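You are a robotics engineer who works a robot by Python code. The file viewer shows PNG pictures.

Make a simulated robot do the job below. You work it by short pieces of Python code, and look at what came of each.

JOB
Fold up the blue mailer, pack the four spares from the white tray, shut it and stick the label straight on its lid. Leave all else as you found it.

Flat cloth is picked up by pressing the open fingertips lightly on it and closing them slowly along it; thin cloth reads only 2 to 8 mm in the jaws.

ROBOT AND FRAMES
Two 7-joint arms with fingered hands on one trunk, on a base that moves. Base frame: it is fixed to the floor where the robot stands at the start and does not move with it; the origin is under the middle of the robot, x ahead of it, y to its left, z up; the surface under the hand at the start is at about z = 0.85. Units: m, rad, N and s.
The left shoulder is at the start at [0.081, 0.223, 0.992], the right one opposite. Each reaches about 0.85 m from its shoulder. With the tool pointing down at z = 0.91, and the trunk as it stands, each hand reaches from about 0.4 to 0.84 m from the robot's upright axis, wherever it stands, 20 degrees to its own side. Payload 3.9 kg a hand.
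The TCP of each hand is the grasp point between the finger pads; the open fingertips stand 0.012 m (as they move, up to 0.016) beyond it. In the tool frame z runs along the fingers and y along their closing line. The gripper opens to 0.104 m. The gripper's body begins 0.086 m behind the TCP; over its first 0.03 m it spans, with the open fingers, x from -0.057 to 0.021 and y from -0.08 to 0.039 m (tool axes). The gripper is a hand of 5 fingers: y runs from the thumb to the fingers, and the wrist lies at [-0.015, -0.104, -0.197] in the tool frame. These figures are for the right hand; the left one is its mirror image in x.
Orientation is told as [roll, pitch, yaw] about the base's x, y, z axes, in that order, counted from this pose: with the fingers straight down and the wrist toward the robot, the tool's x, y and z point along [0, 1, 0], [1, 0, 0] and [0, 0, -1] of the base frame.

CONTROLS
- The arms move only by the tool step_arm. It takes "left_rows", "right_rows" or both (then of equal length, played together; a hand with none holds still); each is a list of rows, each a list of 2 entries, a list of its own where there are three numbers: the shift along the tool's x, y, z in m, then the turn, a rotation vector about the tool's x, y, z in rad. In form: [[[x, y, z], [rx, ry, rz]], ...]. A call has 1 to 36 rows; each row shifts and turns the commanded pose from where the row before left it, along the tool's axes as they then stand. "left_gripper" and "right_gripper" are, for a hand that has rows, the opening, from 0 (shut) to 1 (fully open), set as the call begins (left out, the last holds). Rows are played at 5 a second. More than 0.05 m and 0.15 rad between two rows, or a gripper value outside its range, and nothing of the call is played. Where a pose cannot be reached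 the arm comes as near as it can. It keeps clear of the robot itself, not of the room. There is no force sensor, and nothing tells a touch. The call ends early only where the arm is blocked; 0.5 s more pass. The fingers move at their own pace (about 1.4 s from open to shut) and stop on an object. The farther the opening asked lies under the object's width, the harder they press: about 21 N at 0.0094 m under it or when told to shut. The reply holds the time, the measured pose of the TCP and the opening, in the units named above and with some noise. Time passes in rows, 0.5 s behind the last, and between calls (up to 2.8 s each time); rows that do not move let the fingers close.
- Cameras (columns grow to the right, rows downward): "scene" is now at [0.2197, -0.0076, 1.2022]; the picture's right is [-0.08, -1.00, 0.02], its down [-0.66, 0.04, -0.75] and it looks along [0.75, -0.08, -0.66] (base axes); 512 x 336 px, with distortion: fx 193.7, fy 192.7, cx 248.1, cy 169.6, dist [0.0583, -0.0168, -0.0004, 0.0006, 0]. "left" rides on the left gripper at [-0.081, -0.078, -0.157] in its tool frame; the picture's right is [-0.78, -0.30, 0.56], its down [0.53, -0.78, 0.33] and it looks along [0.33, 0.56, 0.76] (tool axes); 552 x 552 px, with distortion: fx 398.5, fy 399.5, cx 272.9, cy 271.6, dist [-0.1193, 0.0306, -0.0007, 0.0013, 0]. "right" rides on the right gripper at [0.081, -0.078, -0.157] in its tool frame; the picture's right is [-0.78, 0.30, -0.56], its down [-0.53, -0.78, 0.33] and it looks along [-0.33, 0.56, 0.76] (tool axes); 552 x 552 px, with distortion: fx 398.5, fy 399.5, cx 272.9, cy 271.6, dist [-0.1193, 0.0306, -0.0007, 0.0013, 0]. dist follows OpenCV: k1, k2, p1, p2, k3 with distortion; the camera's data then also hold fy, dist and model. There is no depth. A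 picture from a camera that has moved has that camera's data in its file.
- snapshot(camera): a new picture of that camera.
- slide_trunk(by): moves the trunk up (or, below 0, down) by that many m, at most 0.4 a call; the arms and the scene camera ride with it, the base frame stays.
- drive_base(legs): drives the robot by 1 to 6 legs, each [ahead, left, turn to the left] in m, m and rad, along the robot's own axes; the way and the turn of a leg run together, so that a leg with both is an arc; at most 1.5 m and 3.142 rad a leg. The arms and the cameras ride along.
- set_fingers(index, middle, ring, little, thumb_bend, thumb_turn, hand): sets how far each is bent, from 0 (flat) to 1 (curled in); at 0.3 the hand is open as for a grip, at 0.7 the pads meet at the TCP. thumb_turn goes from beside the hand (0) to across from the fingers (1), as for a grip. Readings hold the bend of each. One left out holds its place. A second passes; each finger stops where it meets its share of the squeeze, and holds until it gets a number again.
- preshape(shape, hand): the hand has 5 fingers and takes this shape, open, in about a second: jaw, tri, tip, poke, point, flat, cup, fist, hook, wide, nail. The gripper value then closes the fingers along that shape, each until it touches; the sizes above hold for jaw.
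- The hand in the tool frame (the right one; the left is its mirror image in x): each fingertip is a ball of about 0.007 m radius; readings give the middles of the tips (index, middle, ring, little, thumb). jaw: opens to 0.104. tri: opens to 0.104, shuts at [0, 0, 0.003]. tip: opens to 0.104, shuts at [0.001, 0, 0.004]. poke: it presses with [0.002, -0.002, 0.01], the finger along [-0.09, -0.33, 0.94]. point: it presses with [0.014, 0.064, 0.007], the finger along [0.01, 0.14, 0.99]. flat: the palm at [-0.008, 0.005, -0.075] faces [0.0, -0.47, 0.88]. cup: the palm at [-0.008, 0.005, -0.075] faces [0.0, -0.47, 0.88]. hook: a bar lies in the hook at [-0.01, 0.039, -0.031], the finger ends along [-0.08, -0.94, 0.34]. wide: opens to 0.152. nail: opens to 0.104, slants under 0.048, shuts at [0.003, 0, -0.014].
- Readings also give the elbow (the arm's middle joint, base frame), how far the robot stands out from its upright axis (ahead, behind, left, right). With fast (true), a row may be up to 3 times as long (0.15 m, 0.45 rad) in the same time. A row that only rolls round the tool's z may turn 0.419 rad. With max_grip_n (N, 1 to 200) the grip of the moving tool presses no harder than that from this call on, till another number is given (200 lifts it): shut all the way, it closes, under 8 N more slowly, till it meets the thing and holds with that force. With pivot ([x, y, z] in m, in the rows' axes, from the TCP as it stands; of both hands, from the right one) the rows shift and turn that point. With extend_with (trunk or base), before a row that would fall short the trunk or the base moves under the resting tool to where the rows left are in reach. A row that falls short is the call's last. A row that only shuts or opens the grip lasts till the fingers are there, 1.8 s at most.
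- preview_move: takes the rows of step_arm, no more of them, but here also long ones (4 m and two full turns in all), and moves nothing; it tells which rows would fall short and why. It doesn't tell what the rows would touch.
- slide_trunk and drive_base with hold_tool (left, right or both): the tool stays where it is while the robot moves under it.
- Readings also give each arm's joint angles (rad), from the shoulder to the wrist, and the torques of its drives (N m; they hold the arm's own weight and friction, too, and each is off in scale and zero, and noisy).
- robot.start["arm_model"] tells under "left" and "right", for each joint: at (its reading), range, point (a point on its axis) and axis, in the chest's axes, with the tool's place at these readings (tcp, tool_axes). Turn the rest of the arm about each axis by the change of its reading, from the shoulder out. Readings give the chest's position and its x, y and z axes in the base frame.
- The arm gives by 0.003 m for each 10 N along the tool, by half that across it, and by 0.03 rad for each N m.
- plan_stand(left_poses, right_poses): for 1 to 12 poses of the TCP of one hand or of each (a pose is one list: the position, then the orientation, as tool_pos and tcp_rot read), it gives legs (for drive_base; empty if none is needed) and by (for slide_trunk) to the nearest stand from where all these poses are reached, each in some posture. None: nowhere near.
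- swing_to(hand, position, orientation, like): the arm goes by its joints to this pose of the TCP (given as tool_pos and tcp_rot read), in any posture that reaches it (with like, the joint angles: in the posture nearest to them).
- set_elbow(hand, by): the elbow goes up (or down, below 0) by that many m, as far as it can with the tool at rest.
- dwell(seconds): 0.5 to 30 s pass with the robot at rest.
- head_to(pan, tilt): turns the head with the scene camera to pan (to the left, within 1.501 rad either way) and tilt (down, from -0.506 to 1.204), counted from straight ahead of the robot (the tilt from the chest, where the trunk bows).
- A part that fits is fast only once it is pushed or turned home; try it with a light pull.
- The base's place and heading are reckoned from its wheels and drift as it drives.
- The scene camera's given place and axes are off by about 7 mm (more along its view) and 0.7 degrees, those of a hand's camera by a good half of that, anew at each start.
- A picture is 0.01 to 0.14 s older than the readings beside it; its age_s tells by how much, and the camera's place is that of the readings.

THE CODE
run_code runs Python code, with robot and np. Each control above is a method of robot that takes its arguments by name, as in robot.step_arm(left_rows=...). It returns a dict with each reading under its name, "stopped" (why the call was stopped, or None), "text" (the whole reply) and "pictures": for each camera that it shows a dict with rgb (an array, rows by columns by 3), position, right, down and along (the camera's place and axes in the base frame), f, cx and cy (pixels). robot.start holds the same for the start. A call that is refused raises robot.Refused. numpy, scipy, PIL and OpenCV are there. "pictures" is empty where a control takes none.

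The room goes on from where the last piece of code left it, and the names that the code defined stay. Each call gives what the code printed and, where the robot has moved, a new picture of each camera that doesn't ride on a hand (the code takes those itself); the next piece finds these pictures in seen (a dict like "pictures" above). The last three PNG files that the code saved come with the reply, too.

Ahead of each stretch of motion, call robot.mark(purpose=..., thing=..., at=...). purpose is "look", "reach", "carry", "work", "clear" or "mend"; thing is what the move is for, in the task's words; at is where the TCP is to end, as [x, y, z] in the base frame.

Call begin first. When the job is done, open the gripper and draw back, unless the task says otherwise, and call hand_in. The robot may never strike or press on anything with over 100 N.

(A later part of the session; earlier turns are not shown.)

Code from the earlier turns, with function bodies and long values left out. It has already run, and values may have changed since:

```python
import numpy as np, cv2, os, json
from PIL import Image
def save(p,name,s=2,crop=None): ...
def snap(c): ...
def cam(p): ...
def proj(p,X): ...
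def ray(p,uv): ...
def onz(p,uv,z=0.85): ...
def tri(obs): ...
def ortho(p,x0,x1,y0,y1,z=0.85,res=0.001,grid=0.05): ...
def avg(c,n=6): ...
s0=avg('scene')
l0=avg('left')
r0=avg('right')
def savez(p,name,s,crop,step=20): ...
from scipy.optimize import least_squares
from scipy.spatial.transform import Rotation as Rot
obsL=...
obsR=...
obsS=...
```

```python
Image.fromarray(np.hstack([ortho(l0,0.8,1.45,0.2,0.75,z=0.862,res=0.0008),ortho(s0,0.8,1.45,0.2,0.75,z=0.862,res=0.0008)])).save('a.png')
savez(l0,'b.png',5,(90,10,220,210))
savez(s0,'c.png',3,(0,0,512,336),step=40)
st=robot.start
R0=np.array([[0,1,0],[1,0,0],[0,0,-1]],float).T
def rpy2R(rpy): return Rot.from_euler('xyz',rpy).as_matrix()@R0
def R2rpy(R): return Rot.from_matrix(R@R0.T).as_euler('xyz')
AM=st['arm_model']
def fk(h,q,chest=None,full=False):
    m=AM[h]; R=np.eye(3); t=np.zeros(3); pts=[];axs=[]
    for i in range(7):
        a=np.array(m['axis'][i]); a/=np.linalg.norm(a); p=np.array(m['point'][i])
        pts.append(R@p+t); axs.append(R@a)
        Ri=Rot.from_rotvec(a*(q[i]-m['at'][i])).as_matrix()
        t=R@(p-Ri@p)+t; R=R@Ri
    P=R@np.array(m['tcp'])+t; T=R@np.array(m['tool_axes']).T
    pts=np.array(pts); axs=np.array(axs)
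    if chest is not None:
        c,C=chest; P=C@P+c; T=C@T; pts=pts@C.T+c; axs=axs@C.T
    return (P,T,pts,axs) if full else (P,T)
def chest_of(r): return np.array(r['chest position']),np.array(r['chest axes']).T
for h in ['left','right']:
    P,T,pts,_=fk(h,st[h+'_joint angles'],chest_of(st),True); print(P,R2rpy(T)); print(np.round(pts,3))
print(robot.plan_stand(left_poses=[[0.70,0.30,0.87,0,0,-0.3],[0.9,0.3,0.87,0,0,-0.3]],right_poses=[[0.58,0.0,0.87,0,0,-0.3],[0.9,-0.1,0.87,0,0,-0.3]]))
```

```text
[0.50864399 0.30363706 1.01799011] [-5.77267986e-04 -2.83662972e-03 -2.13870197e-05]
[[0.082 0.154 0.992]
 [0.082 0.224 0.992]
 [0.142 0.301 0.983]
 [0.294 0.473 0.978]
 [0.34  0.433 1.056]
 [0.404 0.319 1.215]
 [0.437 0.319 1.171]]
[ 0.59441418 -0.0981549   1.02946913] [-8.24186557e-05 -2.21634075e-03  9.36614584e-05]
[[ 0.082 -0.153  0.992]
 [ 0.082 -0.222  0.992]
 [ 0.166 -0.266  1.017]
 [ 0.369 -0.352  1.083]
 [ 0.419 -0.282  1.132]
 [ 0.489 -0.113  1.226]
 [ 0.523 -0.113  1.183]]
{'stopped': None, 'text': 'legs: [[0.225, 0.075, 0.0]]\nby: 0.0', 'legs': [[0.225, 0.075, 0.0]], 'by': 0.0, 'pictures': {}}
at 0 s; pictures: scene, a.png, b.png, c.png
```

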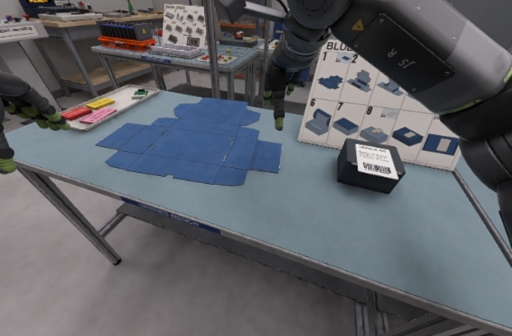

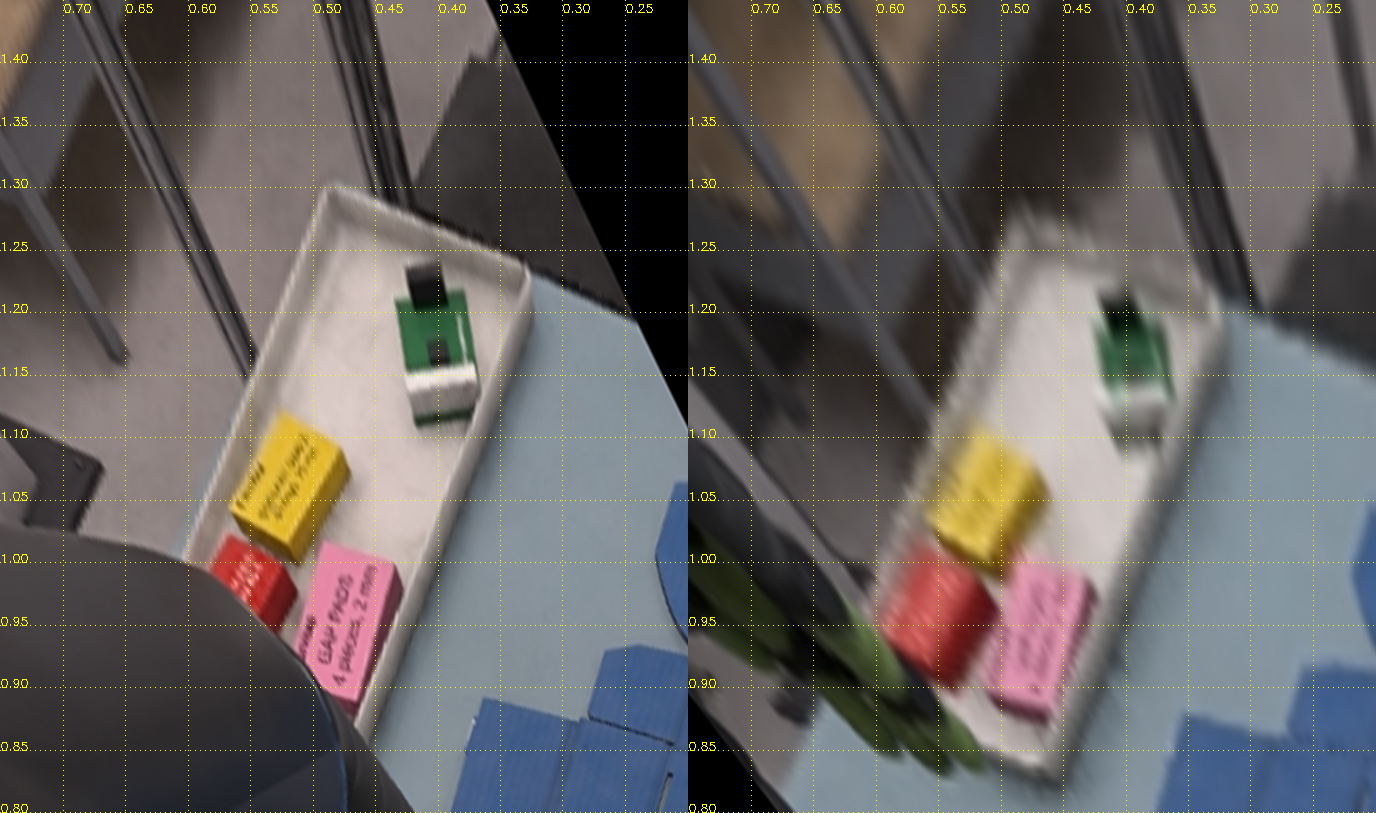

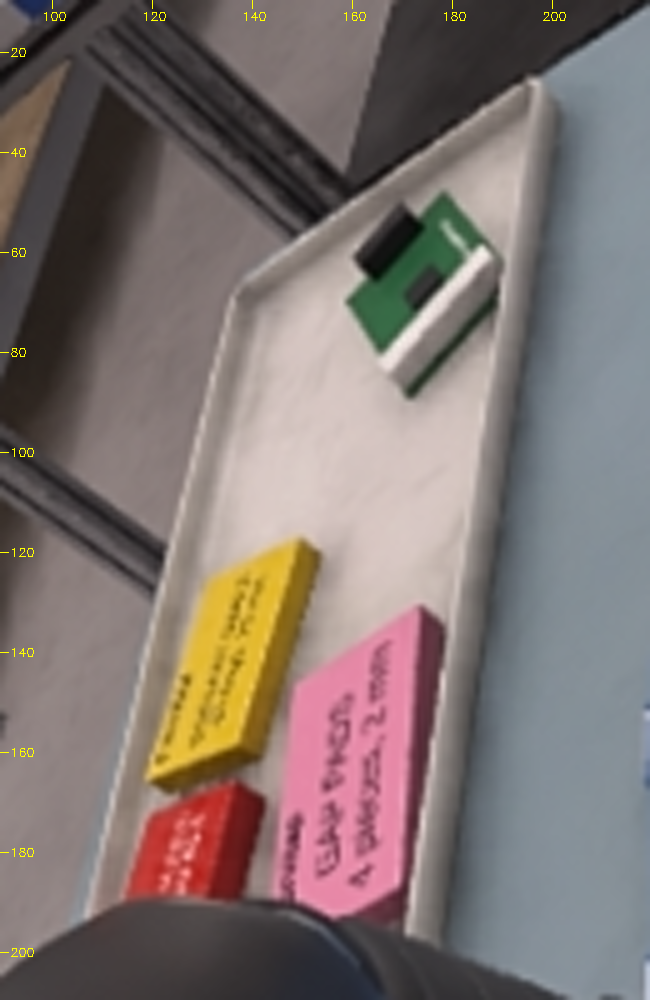

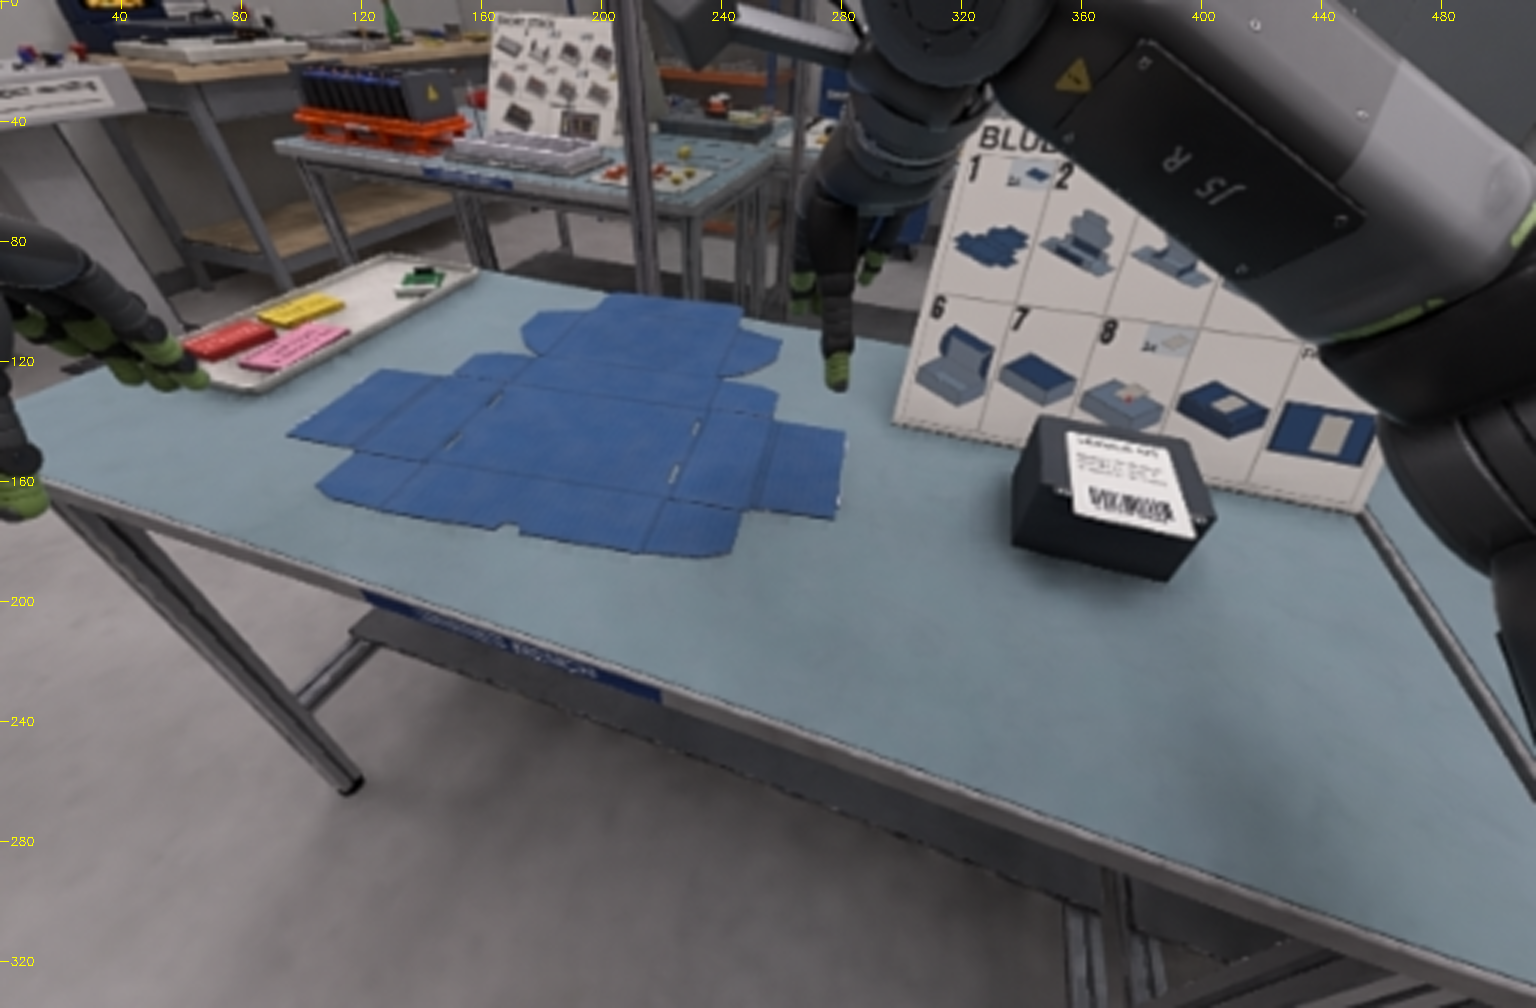

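```python
def rodr(a,t):
    K=np.array([[0,-a[2],a[1]],[a[2],0,-a[0]],[-a[1],a[0],0]]); return np.eye(3)+np.sin(t)*K+(1-np.cos(t))*K@K
AMn={h:dict(ax=[np.array(a)/np.linalg.norm(a) for a in AM[h]['axis']],pt=[np.array(p) for p in AM[h]['point']],at=np.array(AM[h]['at']),rg=np.array(AM[h]['range']),tcp=np.array(AM[h]['tcp']),T=np.array(AM[h]['tool_axes']).T) for h in AM}
def fk(h,q,chest=None,full=False):
    m=AMn[h]; R=np.eye(3); t=np.zeros(3); pts=[];axs=[]
    for i in range(7):
        a=m['ax'][i]; p=m['pt'][i]
        pts.append(R@p+t); axs.append(R@a)
        Ri=rodr(a,q[i]-m['at'][i]); t=R@(p-Ri@p)+t; R=R@Ri
    P=R@m['tcp']+t; T=R@m['T']; pts=np.array(pts); axs=np.array(axs)
    if chest is not None:
        c,C=chest; P=C@P+c; T=C@T; pts=pts@C.T+c; axs=axs@C.T
    return (P,T,pts,axs) if full else (P,T)
def ik(h,P,T,q0,chest,it=60,center=0.05):
    q=np.array(q0,float); rg=AMn[h]['rg']; mid=rg.mean(1); hw=(rg[:,1]-rg[:,0])/2
    for k in range(it):
        p,t,pts,axs=fk(h,q,chest,True)
        e=np.r_[P-p,0.25*Rot.from_matrix(T@t.T).as_rotvec()]
        J=np.vstack([np.cross(axs,p-pts).T,0.25*axs.T])
        Jp=J.T@np.linalg.inv(J@J.T+1e-4*np.eye(6))
        g=-((q-mid)/hw)**5*center*(k<it-10)
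        dq=Jp@e+(np.eye(7)-Jp@J)@g
        dq*=min(1,0.3/(np.abs(dq).max()+1e-9))
        q=np.clip(q+dq,rg[:,0],rg[:,1])
    p,t,pts,axs=fk(h,q,chest,True)
    err=np.linalg.norm(np.r_[P-p,0.25*Rot.from_matrix(T@t.T).as_rotvec()])
    return q,err,np.min(np.minimum(q-rg[:,0],rg[:,1]-q)),pts
D=np.deg2rad
c0,C0=chest_of(st)
tests=[('left',[0.62,0.05,0.86],[0,0,-45]),('left',[0.62,0.05,0.86],[0,0,-90]),('left',[0.62,-0.05,0.86],[0,0,-60]),('right',[0.48,-0.03,0.89],[0,-35,0]),('right',[0.48,-0.03,0.89],[0,-35,30]),('right',[0.62,-0.26,0.89],[0,-30,90]),('right',[0.62,-0.12,0.89],[0,0,90]),('right',[0.78,-0.12,0.87],[0,0,0]),('right',[0.78,-0.12,0.87],[0,-30,90]),('right',[0.70,-0.05,1.05],[0,0,0]),('right',[0.62,0,0.96],[0,0,0])]
for dz in [0,0.1,0.2]:
    print(dz)
    for h,P,r in tests:
        q,e,m,pts=ik(h,np.array(P),rpy2R(D(r)),st[h+'_joint angles'],(c0+[0,0,dz],C0),center=0.3)
        print(' ',h,P,r,np.round(q,2),round(e,4),round(m,2),np.round(pts[3],2))
```

```text
0
  left [0.62, 0.05, 0.86] [0, 0, -45] [ 1.72  0.49 -1.21  1.5   1.34 -1.24  0.19] 0.0 0.77 [0.38 0.36 0.97]
  left [0.62, 0.05, 0.86] [0, 0, -90] [ 1.73  0.35 -1.14  1.08  1.79 -1.46 -0.85] 0.0 0.55 [0.4  0.32 0.97]
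  left [0.62, -0.05, 0.86] [0, 0, -60] [ 1.74  0.23 -1.22  1.26  1.42 -1.22 -0.06] 0.0 0.63 [0.4  0.28 0.97]
  right [0.48, -0.03, 0.89] [0, -35, 0] [ 2.42  0.24 -2.06  2.4  -2.46  1.67 -0.86] 0.0 0.11 [ 0.35 -0.28  1.17]
  right [0.48, -0.03, 0.89] [0, -35, 30] [ 1.58  0.79 -1.32  2.47 -2.78  1.22 -1.9 ] 0.0 0.04 [ 0.32 -0.44  0.94]
  right [0.62, -0.26, 0.89] [0, -30, 90] [ 1.77  0.41 -0.53  0.17 -1.38  1.88 -3.  ] 0.439 0.0 [ 0.39 -0.34  0.99]
  right [0.62, -0.12, 0.89] [0, 0, 90] [ 1.72  0.34 -0.87  0.92 -1.51  1.69 -3.  ] 0.282 0.0 [ 0.4  -0.32  0.97]
  right [0.78, -0.12, 0.87] [0, 0, 0] [ 1.98  0.19 -1.66  0.71 -1.76  1.09 -2.56] 0.0 0.44 [ 0.4  -0.27  1.04]
  right [0.78, -0.12, 0.87] [0, -30, 90] [ 1.68  0.23 -0.63  0.36 -1.27  1.59 -2.97] 0.4221 0.04 [ 0.4  -0.28  0.96]
  right [0.7, -0.05, 1.05] [0, 0, 0] [ 2.29  0.12 -1.6   0.81 -1.66  1.42 -2.44] 0.0 0.52 [ 0.37 -0.24  1.14]
  right [0.62, 0, 0.96] [0, 0, 0] [ 2.25  0.24 -1.66  1.4  -1.76  1.39 -1.96] 0.0 0.61 [ 0.38 -0.28  1.12]
0.1
  left [0.62, 0.05, 0.86] [0, 0, -45] [ 1.47  0.49 -1.16  1.52  1.15 -1.15  0.16] 0.0 0.86 [0.36 0.36 1.  ]
  left [0.62, 0.05, 0.86] [0, 0, -90] [ 1.53  0.35 -1.11  1.09  1.67 -1.36 -0.94] 0.0 0.65 [0.38 0.32 1.01]
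  left [0.62, -0.05, 0.86] [0, 0, -60] [ 1.53  0.23 -1.2   1.27  1.27 -1.12 -0.1 ] 0.0 0.63 [0.39 0.28 1.01]
  right [0.48, -0.03, 0.89] [0, -35, 0] [ 2.27  0.02 -2.35  2.33 -2.64  1.72 -0.57] 0.0 0.18 [ 0.38 -0.22  1.22]
  right [0.48, -0.03, 0.89] [0, -35, 30] [ 0.73  0.6  -0.82  2.41 -2.86  1.12 -2.43] 0.0604 0.0 [ 0.22 -0.39  0.85]
  right [0.62, -0.26, 0.89] [0, -30, 90] [ 1.57  0.43 -0.52  0.23 -1.36  1.8  -3.  ] 0.4701 0.0 [ 0.38 -0.35  1.03]
  right [0.62, -0.12, 0.89] [0, 0, 90] [ 1.55  0.37 -0.92  0.96 -1.53  1.54 -3.  ] 0.3041 0.0 [ 0.39 -0.32  1.02]
  right [0.78, -0.12, 0.87] [0, 0, 0] [ 1.83  0.21 -1.72  0.75 -1.84  0.94 -2.46] 0.0 0.54 [ 0.41 -0.27  1.09]
  right [0.78, -0.12, 0.87] [0, -30, 90] [ 1.67  0.13 -0.67  0.03 -1.26  1.6  -3.  ] 0.4851 0.0 [ 0.41 -0.25  1.06]
  right [0.7, -0.05, 1.05] [0, 0, 0] [ 2.16  0.24 -1.66  1.09 -1.77  1.29 -2.24] 0.0 0.64 [ 0.39 -0.28  1.2 ]
  right [0.62, 0, 0.96] [0, 0, 0] [ 2.09  0.27 -1.74  1.52 -1.93  1.29 -1.81] 0.0 0.67 [ 0.39 -0.29  1.18]
0.2
  left [0.62, 0.05, 0.86] [0, 0, -45] [ 1.24  0.44 -1.09  1.43  0.99 -1.04  0.06] 0.0 0.84 [0.34 0.35 1.03]
  left [0.62, 0.05, 0.86] [0, 0, -90] [ 1.35  0.29 -1.05  0.99  1.56 -1.27 -1.08] 0.0 0.69 [0.37 0.3  1.06]
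  left [0.62, -0.05, 0.86] [0, 0, -60] [ 1.34  0.19 -1.17  1.18  1.14 -1.   -0.21] 0.0 0.59 [0.37 0.27 1.05]
  right [0.48, -0.03, 0.89] [0, -35, 0] [ 2.   -0.09 -2.53  2.16 -2.79  1.78 -0.45] 0.0 0.03 [ 0.4  -0.18  1.23]
  right [0.48, -0.03, 0.89] [0, -35, 30] [ 0.2   0.25 -0.46  2.22 -2.86  0.8  -3.  ] 0.0556 0.0 [ 0.08 -0.29  0.87]
  right [0.62, -0.26, 0.89] [0, -30, 90] [ 1.36  0.45 -0.53  0.35 -1.31  1.7  -3.  ] 0.492 0.0 [ 0.36 -0.35  1.08]
  right [0.62, -0.12, 0.89] [0, 0, 90] [ 1.44  0.32 -0.98  0.82 -1.54  1.4  -3.  ] 0.348 0.0 [ 0.38 -0.31  1.08]
  right [0.78, -0.12, 0.87] [0, 0, 0] [ 1.67  0.14 -1.76  0.61 -1.88  0.77 -2.47] 0.0 0.54 [ 0.4  -0.25  1.14]
  right [0.78, -0.12, 0.87] [0, -30, 90] [ 1.47  0.16 -0.53  0.12 -1.25  1.45 -3.  ] 0.5197 0.0 [ 0.39 -0.26  1.1 ]
  right [0.7, -0.05, 1.05] [0, 0, 0] [ 2.02  0.28 -1.73  1.22 -1.9   1.17 -2.1 ] 0.0 0.68 [ 0.4  -0.29  1.25]
  right [0.62, 0, 0.96] [0, 0, 0] [ 1.92  0.26 -1.82  1.53 -2.12  1.2  -1.7 ] 0.0 0.67 [ 0.4  -0.29  1.22]
at 0 s; pictures: none, as the robot has not moved
```

```python
LOG=[]
S={}
def upd(r):
    for k,v in r.items():
        if k not in('pictures','text'): S[k]=v
    if r.get('stopped'): print('STOPPED:',r['stopped'])
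    return r
upd(st)
def state():
    for h in ['left','right']:
        print(h,S[h+'_tool_pos'],np.round(np.rad2deg(S[h+'_tcp_rot']),1),'q',S[h+'_joint angles'],'bend',S[h+'_bend'])
    print('base',S['robot x, y, heading'],'chest',S['chest position'],S['chest axes'][0],'t',S['time'])
def views(n=4,cams=('scene','left','right')):
    v={c:avg(c,n) for c in cams}; v['S']=dict(S); LOG.append(v); return v
LOG.append({'scene':s0,'left':l0,'right':r0,'S':dict(S)})
robot.mark(purpose='reach',thing='blue mailer',at=[0.70,0.03,1.12])
r=upd(robot.slide_trunk(by=0.10)); state()
v1=views()
r=upd(robot.drive_base(legs=[[0.11,0.27,-0.29]])); state(); print(r['text'])
v2=views()
save(v2['scene'],'a.png',3); save(v2['left'],'b.png',2); save(v2['right'],'c.png',2)
```

```text
left [0.5114, 0.3042, 1.1147] [-0.3  0.5 -0.1] q [1.477, 0.792, -0.517, 1.759, 1.052, -1.995, 0.548] bend [0.3, 0.3, 0.3, 0.3, 0.3, 0.97]
right [0.5977, -0.0972, 1.1254] [-0.3  0.6  0.1] q [2.0, 0.422, -1.358, 1.36, -1.868, 1.588, -2.239] bend [0.3, 0.3, 0.3, 0.3, 0.3, 0.97]
base [-0.0017, 0.0016, -0.003] chest [0.0027, 0.0006, 1.1068] [0.9944, -0.0001, -0.1061] t 1.8
left [0.7295, 0.3962, 1.1156] [ -0.2   0.3 -17.1] q [1.477, 0.792, -0.517, 1.761, 1.052, -1.993, 0.55] bend [0.3, 0.3, 0.3, 0.3, 0.3, 0.97]
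right [0.6929, -0.0122, 1.1261] [ -0.3   0.3 -16.9] q [2.002, 0.422, -1.356, 1.361, -1.868, 1.59, -2.239] bend [0.3, 0.3, 0.3, 0.3, 0.3, 0.97]
base [0.1511, 0.2551, -0.299] chest [0.1539, 0.2552, 1.1069] [0.9507, -0.2916, -0.1056] t 4.3
time: 4.3
left_tool_pos: [0.7295, 0.3962, 1.1156]
left_tcp_rot: [-0.003, 0.005, -0.298]
left_width: 0.1038
left_shape: jaw
left_bend: [0.3, 0.3, 0.3, 0.3, 0.3, 0.97]
left_fingertips: [[-0.0059, 0.0582, 0.0032], [0.0115, 0.0593, 0.0039], [0.0285, 0.0603, -0.0002], [0.043, 0.0569, -0.0188], [0.0004, -0.0591, 0.0023]]
left_joint angles: [1.477, 0.792, -0.517, 1.761, 1.052, -1.993, 0.55]
left_joint torques: [11.12, 2.9, 5.39, 1.42, -0.34, 0.41, 0.09]
left_elbow: [0.5472, 0.6047, 1.077]
right_tool_pos: [0.6929, -0.0122, 1.1261]
right_tcp_rot: [-0.005, 0.005, -0.295]
right_width: 0.1035
right_shape: jaw
right_bend: [0.3, 0.3, 0.3, 0.3, 0.3, 0.97]
right_fingertips: [[0.0065, 0.0583, 0.0031], [-0.0112, 0.0601, 0.004], [-0.0284, 0.0589, -0.0001], [-0.0434, 0.0569, -0.0185], [0.0, -0.0597, 0.0021]]
right_joint angles: [2.002, 0.422, -1.356, 1.361, -1.868, 1.59, -2.239]
right_joint torques: [16.21, 0.04, 7.33, -1.41, -0.79, -0.4, -0.2]
right_elbow: [0.3693, -0.166, 1.2054]
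trunk travel left (down, up): [-0.222, 0.169]
robot x, y, heading: [0.1511, 0.2551, -0.299]
stands out: [0.673, 0.405, 0.531, 0.411]
chest position: [0.1539, 0.2552, 1.1069]
chest axes: [[0.9507, -0.2916, -0.1056], [0.2931, 0.9561, -0.0017], [0.1015, -0.0293, 0.9944]]
head pan, tilt: [-0.087, 0.468]
at 4 s; pictures: scene, a.png, b.png, c.png
```

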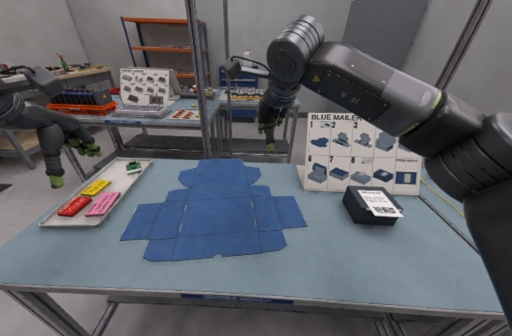

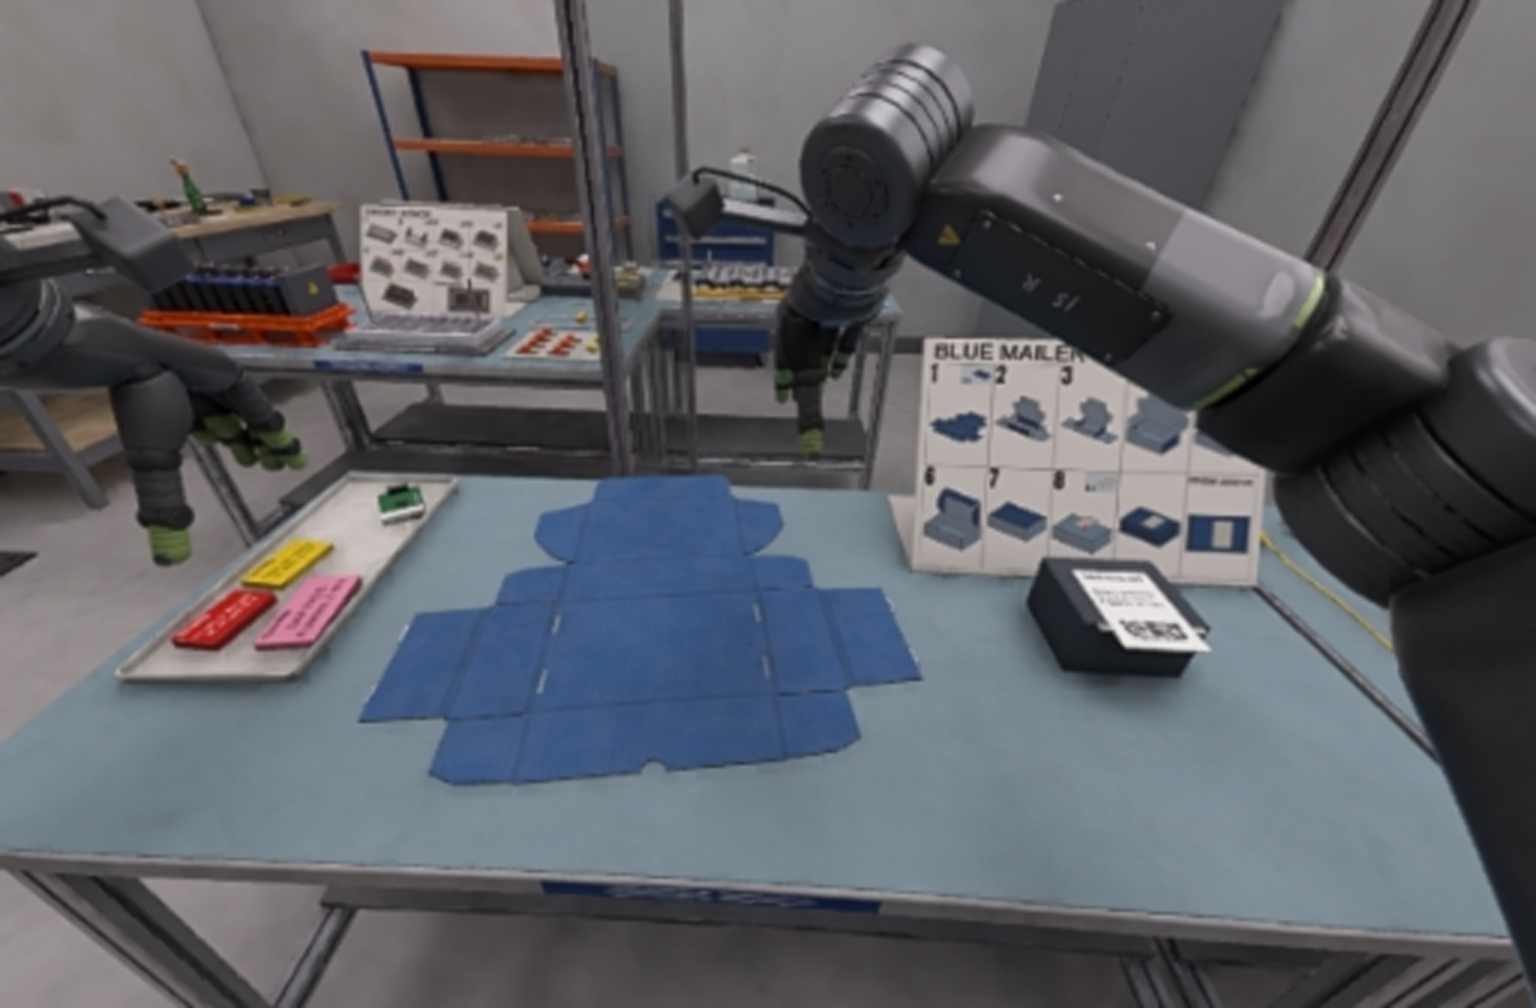

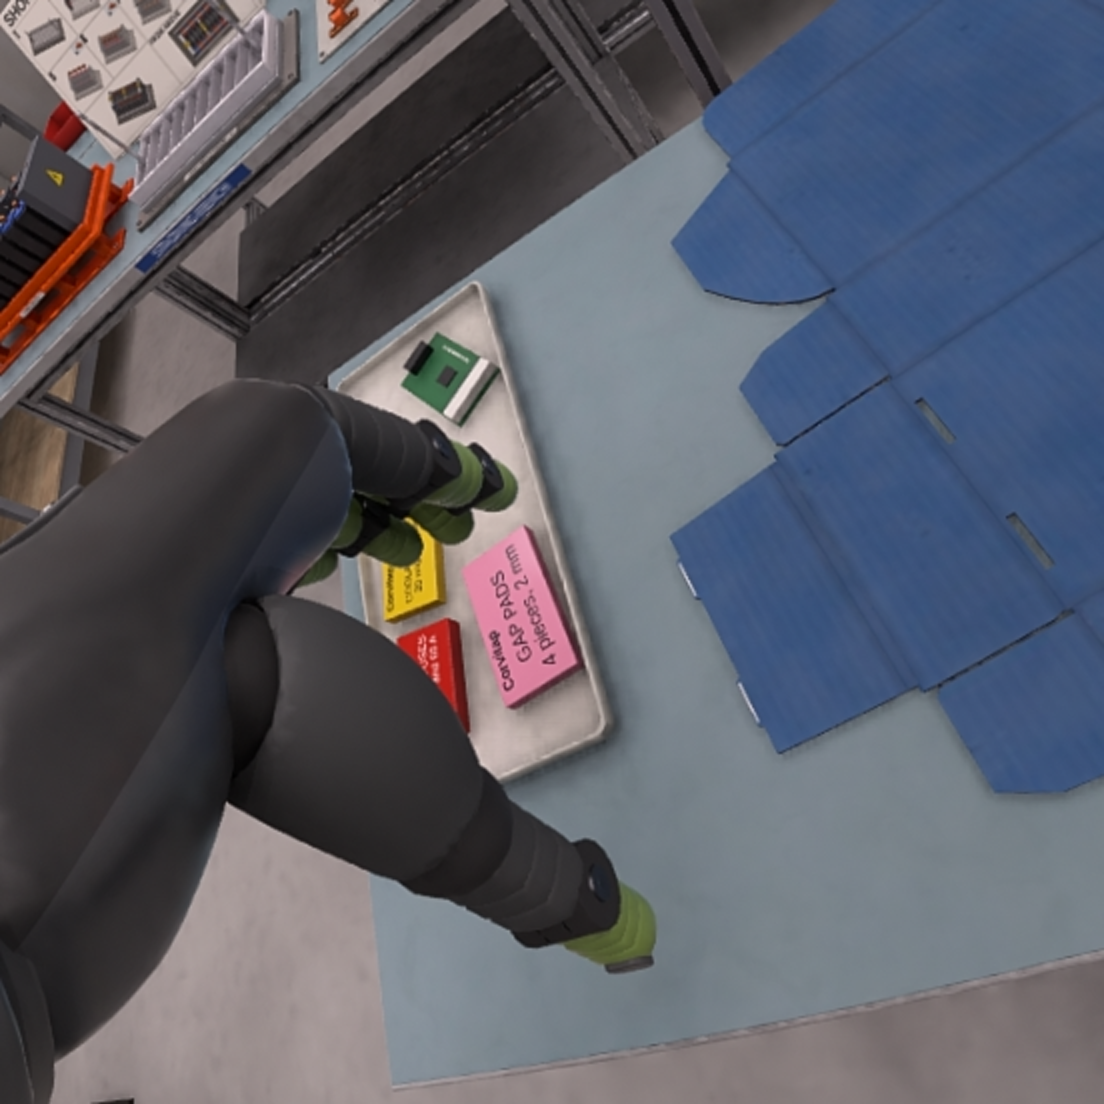

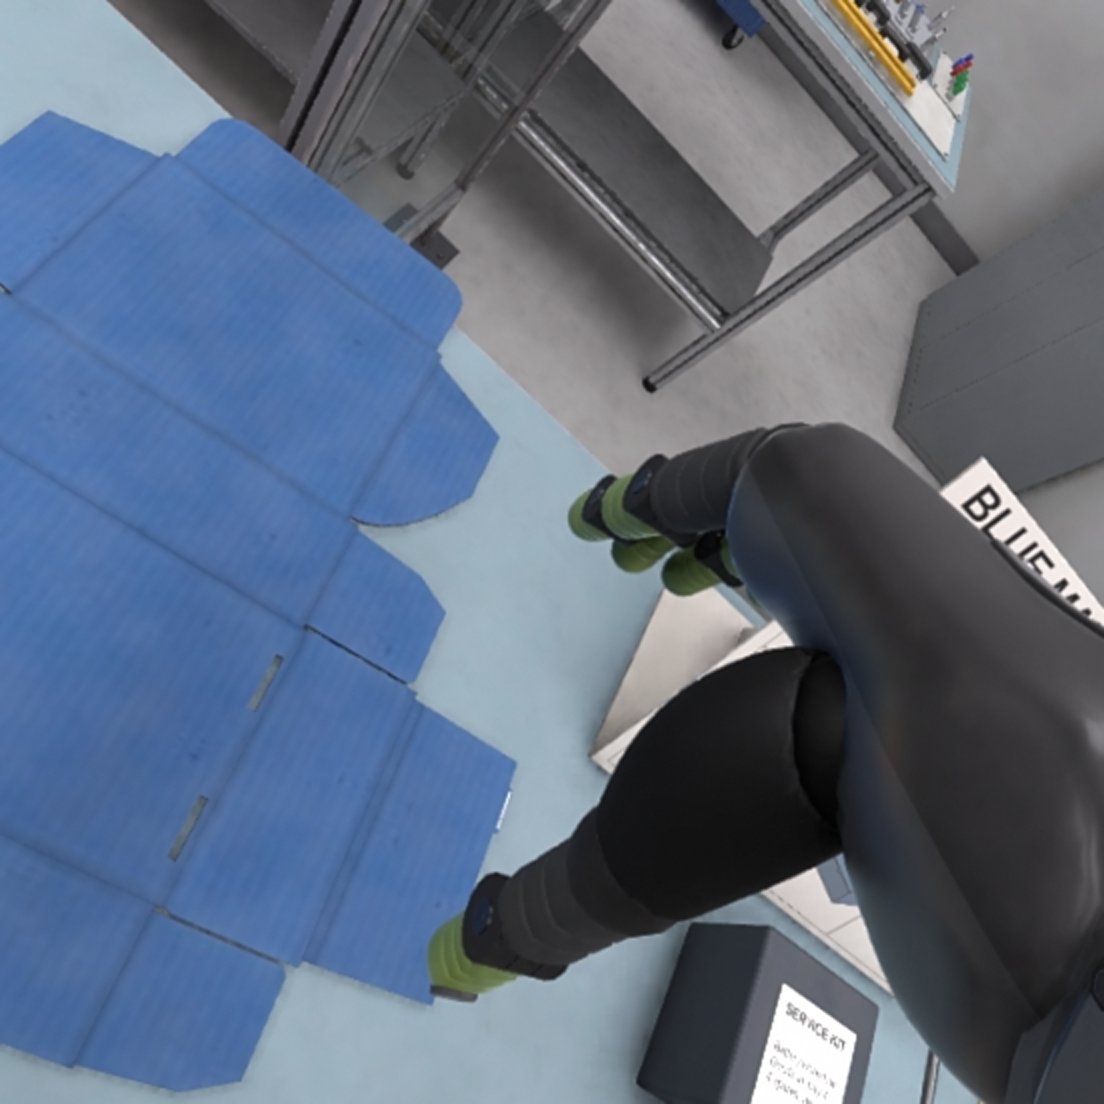

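```python
sb=avg('scene',16)
savez(sb,'a.png',10,(300,105,430,200),step=0)
savez(v2['left'],'b.png',3,(300,0,552,420)); savez(v2['right'],'c.png',2.5,(0,30,300,552))
```

```text
at 4 s; pictures: a.png, b.png, c.png
```

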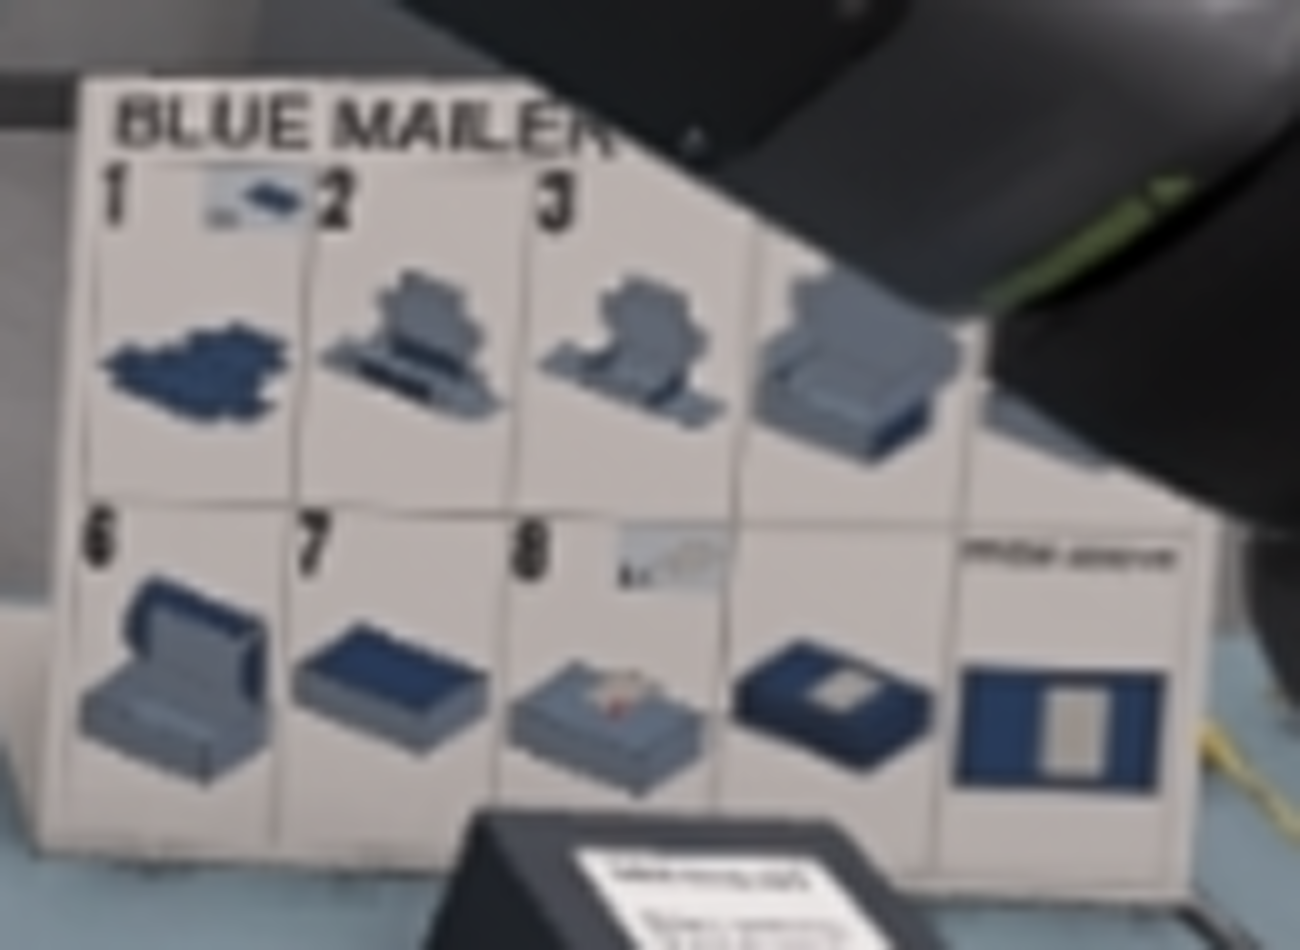

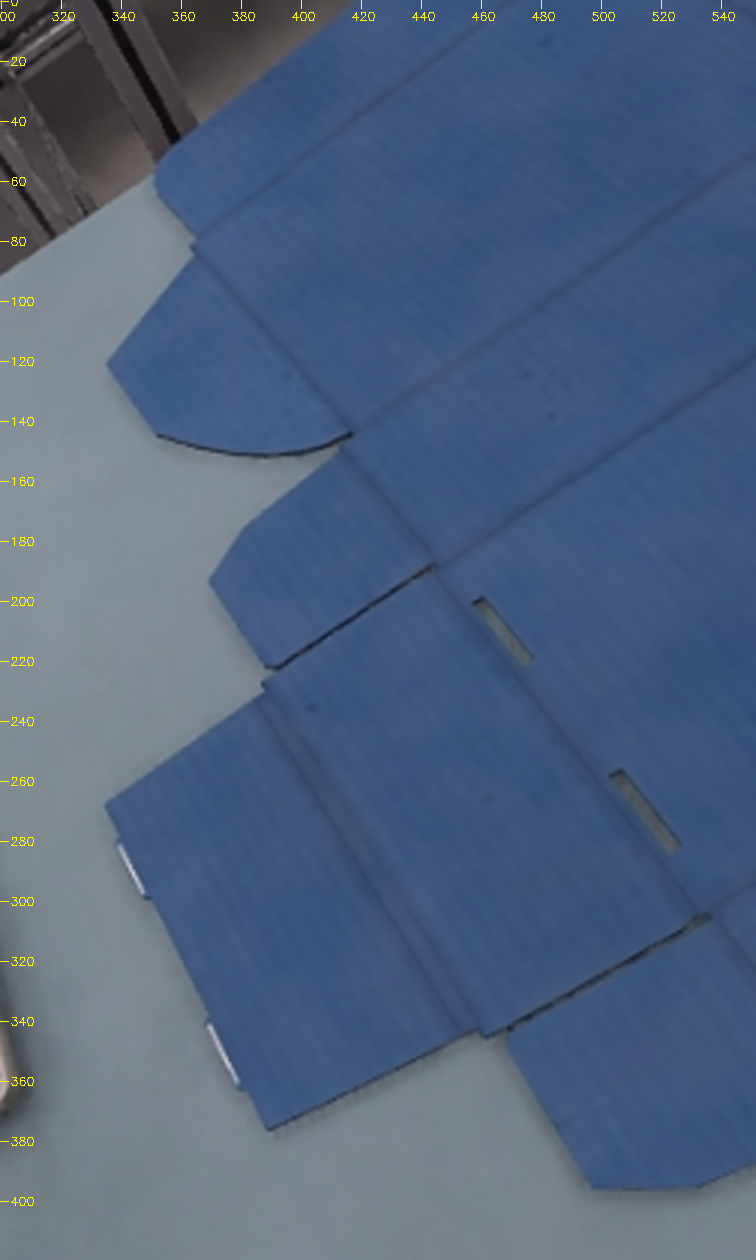

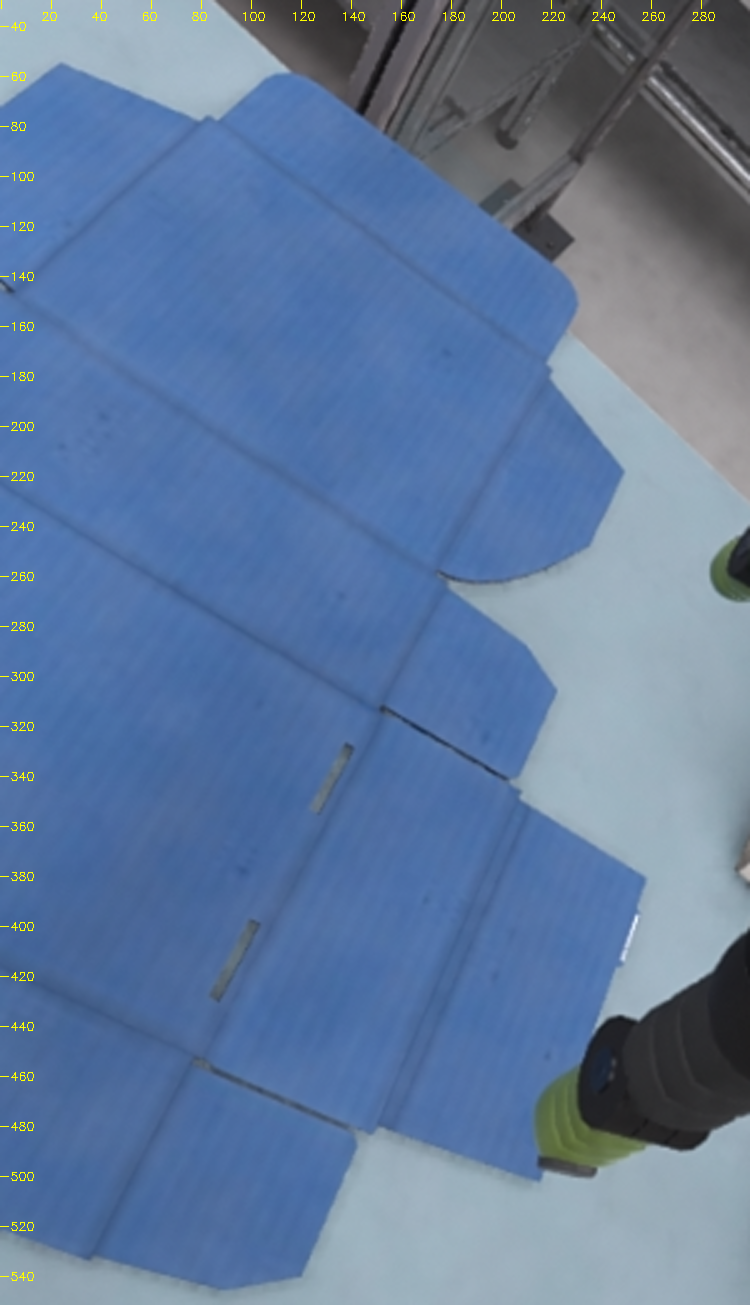

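```python
def zc(d,x0,y0,s): return {k:(x0+v[0]/s-0.5,y0+v[1]/s-0.5) for k,v in d.items()}
obsL2=zc(dict(bFL=(711,914),bBL=(437,564),oFL=(485,1036),oBL=(261,683),iFL=(269,1129),iBL=(104,805),eFL1=(593,1188),eFL2=(697,1188),hL=(354,432),dL1=(156,433),dL2=(106,363),eBL1=(209,580),eBL0=(265,665),eBL2=(247,523),tL=(190,245)),300,0,3)
obsR2=zc(dict(bFR=(193,1058),bBR=(381,707),oFR=(374,1134),oBR=(522,790),iFR=(541,1181),iBR=(646,878),hR=(438,571),dR1=(591,545),dR2=(624,471),eBR1=(557,690),eBR0=(518,778),eBR2=(526,645),eFR1=(301,1276),eFR2=(226,1290),eFR0=(357,1140),fTR=(92,1259),dL2=(61,63),hL=(14,293),tL=(208,116),tR=(552,369)),0,30,2.5)
obsR['tR']=(283.3,106.5)
obsS2=zc(dict(iFL=(359,722),iBL=(414,613),iFR=(922,680),iBR=(882,588),eFL1=(429,772),eFR1=(860,738),bFL=(529,713),bFR=(776,693),bBL=(564,594),bBR=(757,589),fTL=(514,781),fTR=(786,757),nL=(641,772),nR=(667,770)),0,0,3)
# free 3D points + mount errors + odometry error
def corr(p,x,odo=None):
    R,c,K,d=cam(p); q=dict(p)
    R2=Rot.from_rotvec(x[3:6]).as_matrix()@R; c2=c+R.T@x[:3]
    if odo is not None:
        Z=Rot.from_rotvec([0,0,odo[2]]).as_matrix(); o=np.array([0.15,0.255,0]); c2=Z@(c2-o)+o+[odo[0],odo[1],0]; R2=R2@Z.T
    q['right'],q['down'],q['along']=R2; q['position']=c2; return q
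sets=[('left',l0,obsL,1,0.5),('right',r0,obsR,1,0.5),('scene',s0,obsS,1,0.6),('left',v2['left'],obsL2,0,0.5),('right',v2['right'],obsR2,0,0.5),('scene',v2['scene'],obsS2,0,0.7)]
names=sorted({k for s in sets for k in s[2]})
names=[n for n in names if sum(n in s[2] for s in sets)>=2]
X0=np.array([np.mean([onz(s[1],s[2][n],0.852) for s in sets if n in s[2]],0) for n in names])
ci={'left':0,'right':6,'scene':12}
def res(x):
    X=x[21:].reshape(-1,3); out=[]
    for c,p,o,old,sg in sets:
        q=corr(p,x[ci[c]:ci[c]+6],x[18:21] if old else None)
        idx=[i for i,n in enumerate(names) if n in o]
        out.append(((proj(q,X[idx])-np.array([o[names[i]] for i in idx]))/sg).ravel())
    out.append(x[:18]/np.r_[[.003]*3,[.005]*3,[.003]*3,[.005]*3,[.006]*3,[.009]*3]); out.append(x[18:21]/[.01,.01,.01])
    zs=np.array([X[names.index(n),2] for n in ['bFL','bFR','bBL','bBR']]); out.append((zs-zs.mean())/0.0003); out.append([(zs.mean()-0.852)/0.004])
    return np.concatenate(out)
sol=least_squares(res,np.r_[np.zeros(21),X0.ravel()],loss='soft_l1',x_scale=0.003)
x=sol.x; print(np.round(x[:21],4),np.sqrt(np.mean(sol.fun**2)))
X=x[21:].reshape(-1,3); G=dict(zip(names,X))
ctr=np.mean([G[n] for n in ['bFL','bFR','bBL','bBR']],0); d=G['bFL']+G['bBL']-G['bFR']-G['bBR']; yaw=np.arctan2(-d[0],d[1]); print(ctr,np.rad2deg(yaw))
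for n in names: print(n,np.round(Rot.from_rotvec([0,0,-yaw]).apply(G[n]-ctr)*1000,1))
```

```text
[ 0.0091 -0.0023  0.0012  0.005  -0.0034 -0.0034 -0.0014 -0.0022 -0.0018
 -0.0019  0.0015  0.004  -0.0008  0.0038 -0.0096  0.0018 -0.0123 -0.0004
  0.0017  0.0072 -0.0052] 0.5565626152262931
[0.74297703 0.11435976 0.85295825] -16.812602582908806
bBL [8.050e+01 1.203e+02 1.000e-01]
bBR [  80.8 -120.2    0. ]
bFL [-80.5 120.5   0. ]
bFR [-8.080e+01 -1.207e+02 -1.000e-01]
dL1 [220.  177.3   1.3]
dL2 [276.3 177.6   1.5]
dR1 [ 222.7 -177.3   -0.9]
dR2 [ 280.2 -176.9   -1.3]
eBL0 [ 85.2 194.    0.6]
eBL1 [134.3 193.9   1.7]
eBL2 [146.7 168.7   1.5]
eBR0 [  84.8 -193.8    0.7]
eBR1 [ 136.5 -194.1   -0.6]
eBR2 [ 147.5 -168.6    1.5]
eFL1 [-134.9  194.1   -1.3]
eFL2 [-147.8  168.7   -1.1]
eFR0 [ -84.6 -194.5   -4.6]
eFR1 [-136.2 -194.    -0.2]
eFR2 [-148.5 -169.7    0.3]
fTL [-151.5  120.2   -3. ]
fTR [-153.3 -120.8    0.3]
hL [154.8 112.4   0.5]
hR [ 156.7 -112.4   -0.7]
iBL [ 7.270e+01  2.777e+02 -1.000e-01]
iBR [  73.4 -277.5   -0.8]
iFL [-72.4 276.7  -1.5]
iFR [ -72.9 -277.2   -0.4]
nL [-152.6   11.1   -2.1]
nR [-154.1  -11.6    0.2]
oBL [ 79.7 198.8   0.4]
oBR [  81.6 -198.9   -2.7]
oFL [-79.5 198.3  -0.3]
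oFR [ -80.2 -198.7   -0.3]
tL [306.6 113.1   0.8]
tR [ 3.09e+02 -1.11e+02 -3.00e-01]
at 4 s; pictures: none, as the robot has not moved
```

```python
def toolpose(h,s=None):
    s=s or S
    return np.array(s[h+'_tool_pos']),rpy2R(s[h+'_tcp_rot'])
def tips(h,s=None):
    s=s or S; P,T=toolpose(h,s); return np.array(s[h+'_fingertips'])@T.T+P
def drawballs(p,name,sc,crop,balls,r=0.007):
    x0,y0,x1,y1=crop
    im=savez(p,name,sc,crop)
    R,c,K,d=cam(p)
    for b in balls:
        v=(b-c)/np.linalg.norm(b-c); e1=np.cross(v,[0,0,1.]); e1/=np.linalg.norm(e1); e2=np.cross(v,e1)
        t=np.linspace(0,2*np.pi,40); uv=proj(p,b+r*(np.outer(np.cos(t),e1)+np.outer(np.sin(t),e2)))
        pp=((uv-[x0,y0]+0.5)*sc).astype(np.int32); cv2.polylines(im,[pp],True,(255,0,0),1)
    Image.fromarray(im).save(name); return im
a=drawballs(v2['right'],'a.png',6,(190,410,310,520),tips('right'))
b=drawballs(v2['left'],'a.png',6,(240,400,360,510),tips('left'))
Image.fromarray(np.hstack([b,a])).save('a.png')
a=drawballs(v2['right'],'b.png',6,(270,210,390,320),tips('right'))
b=drawballs(v2['left'],'b.png',6,(150,195,270,305),tips('left'))
Image.fromarray(np.hstack([b,a])).save('b.png')
a=drawballs(sb,'c.png',7,(0,60,120,200),tips('left'))
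b=drawballs(sb,'c.png',7,(215,30,315,170),tips('right'))
Image.fromarray(np.hstack([a,b])).save('c.png')
```

```text
at 4 s; pictures: a.png, b.png, c.png
```

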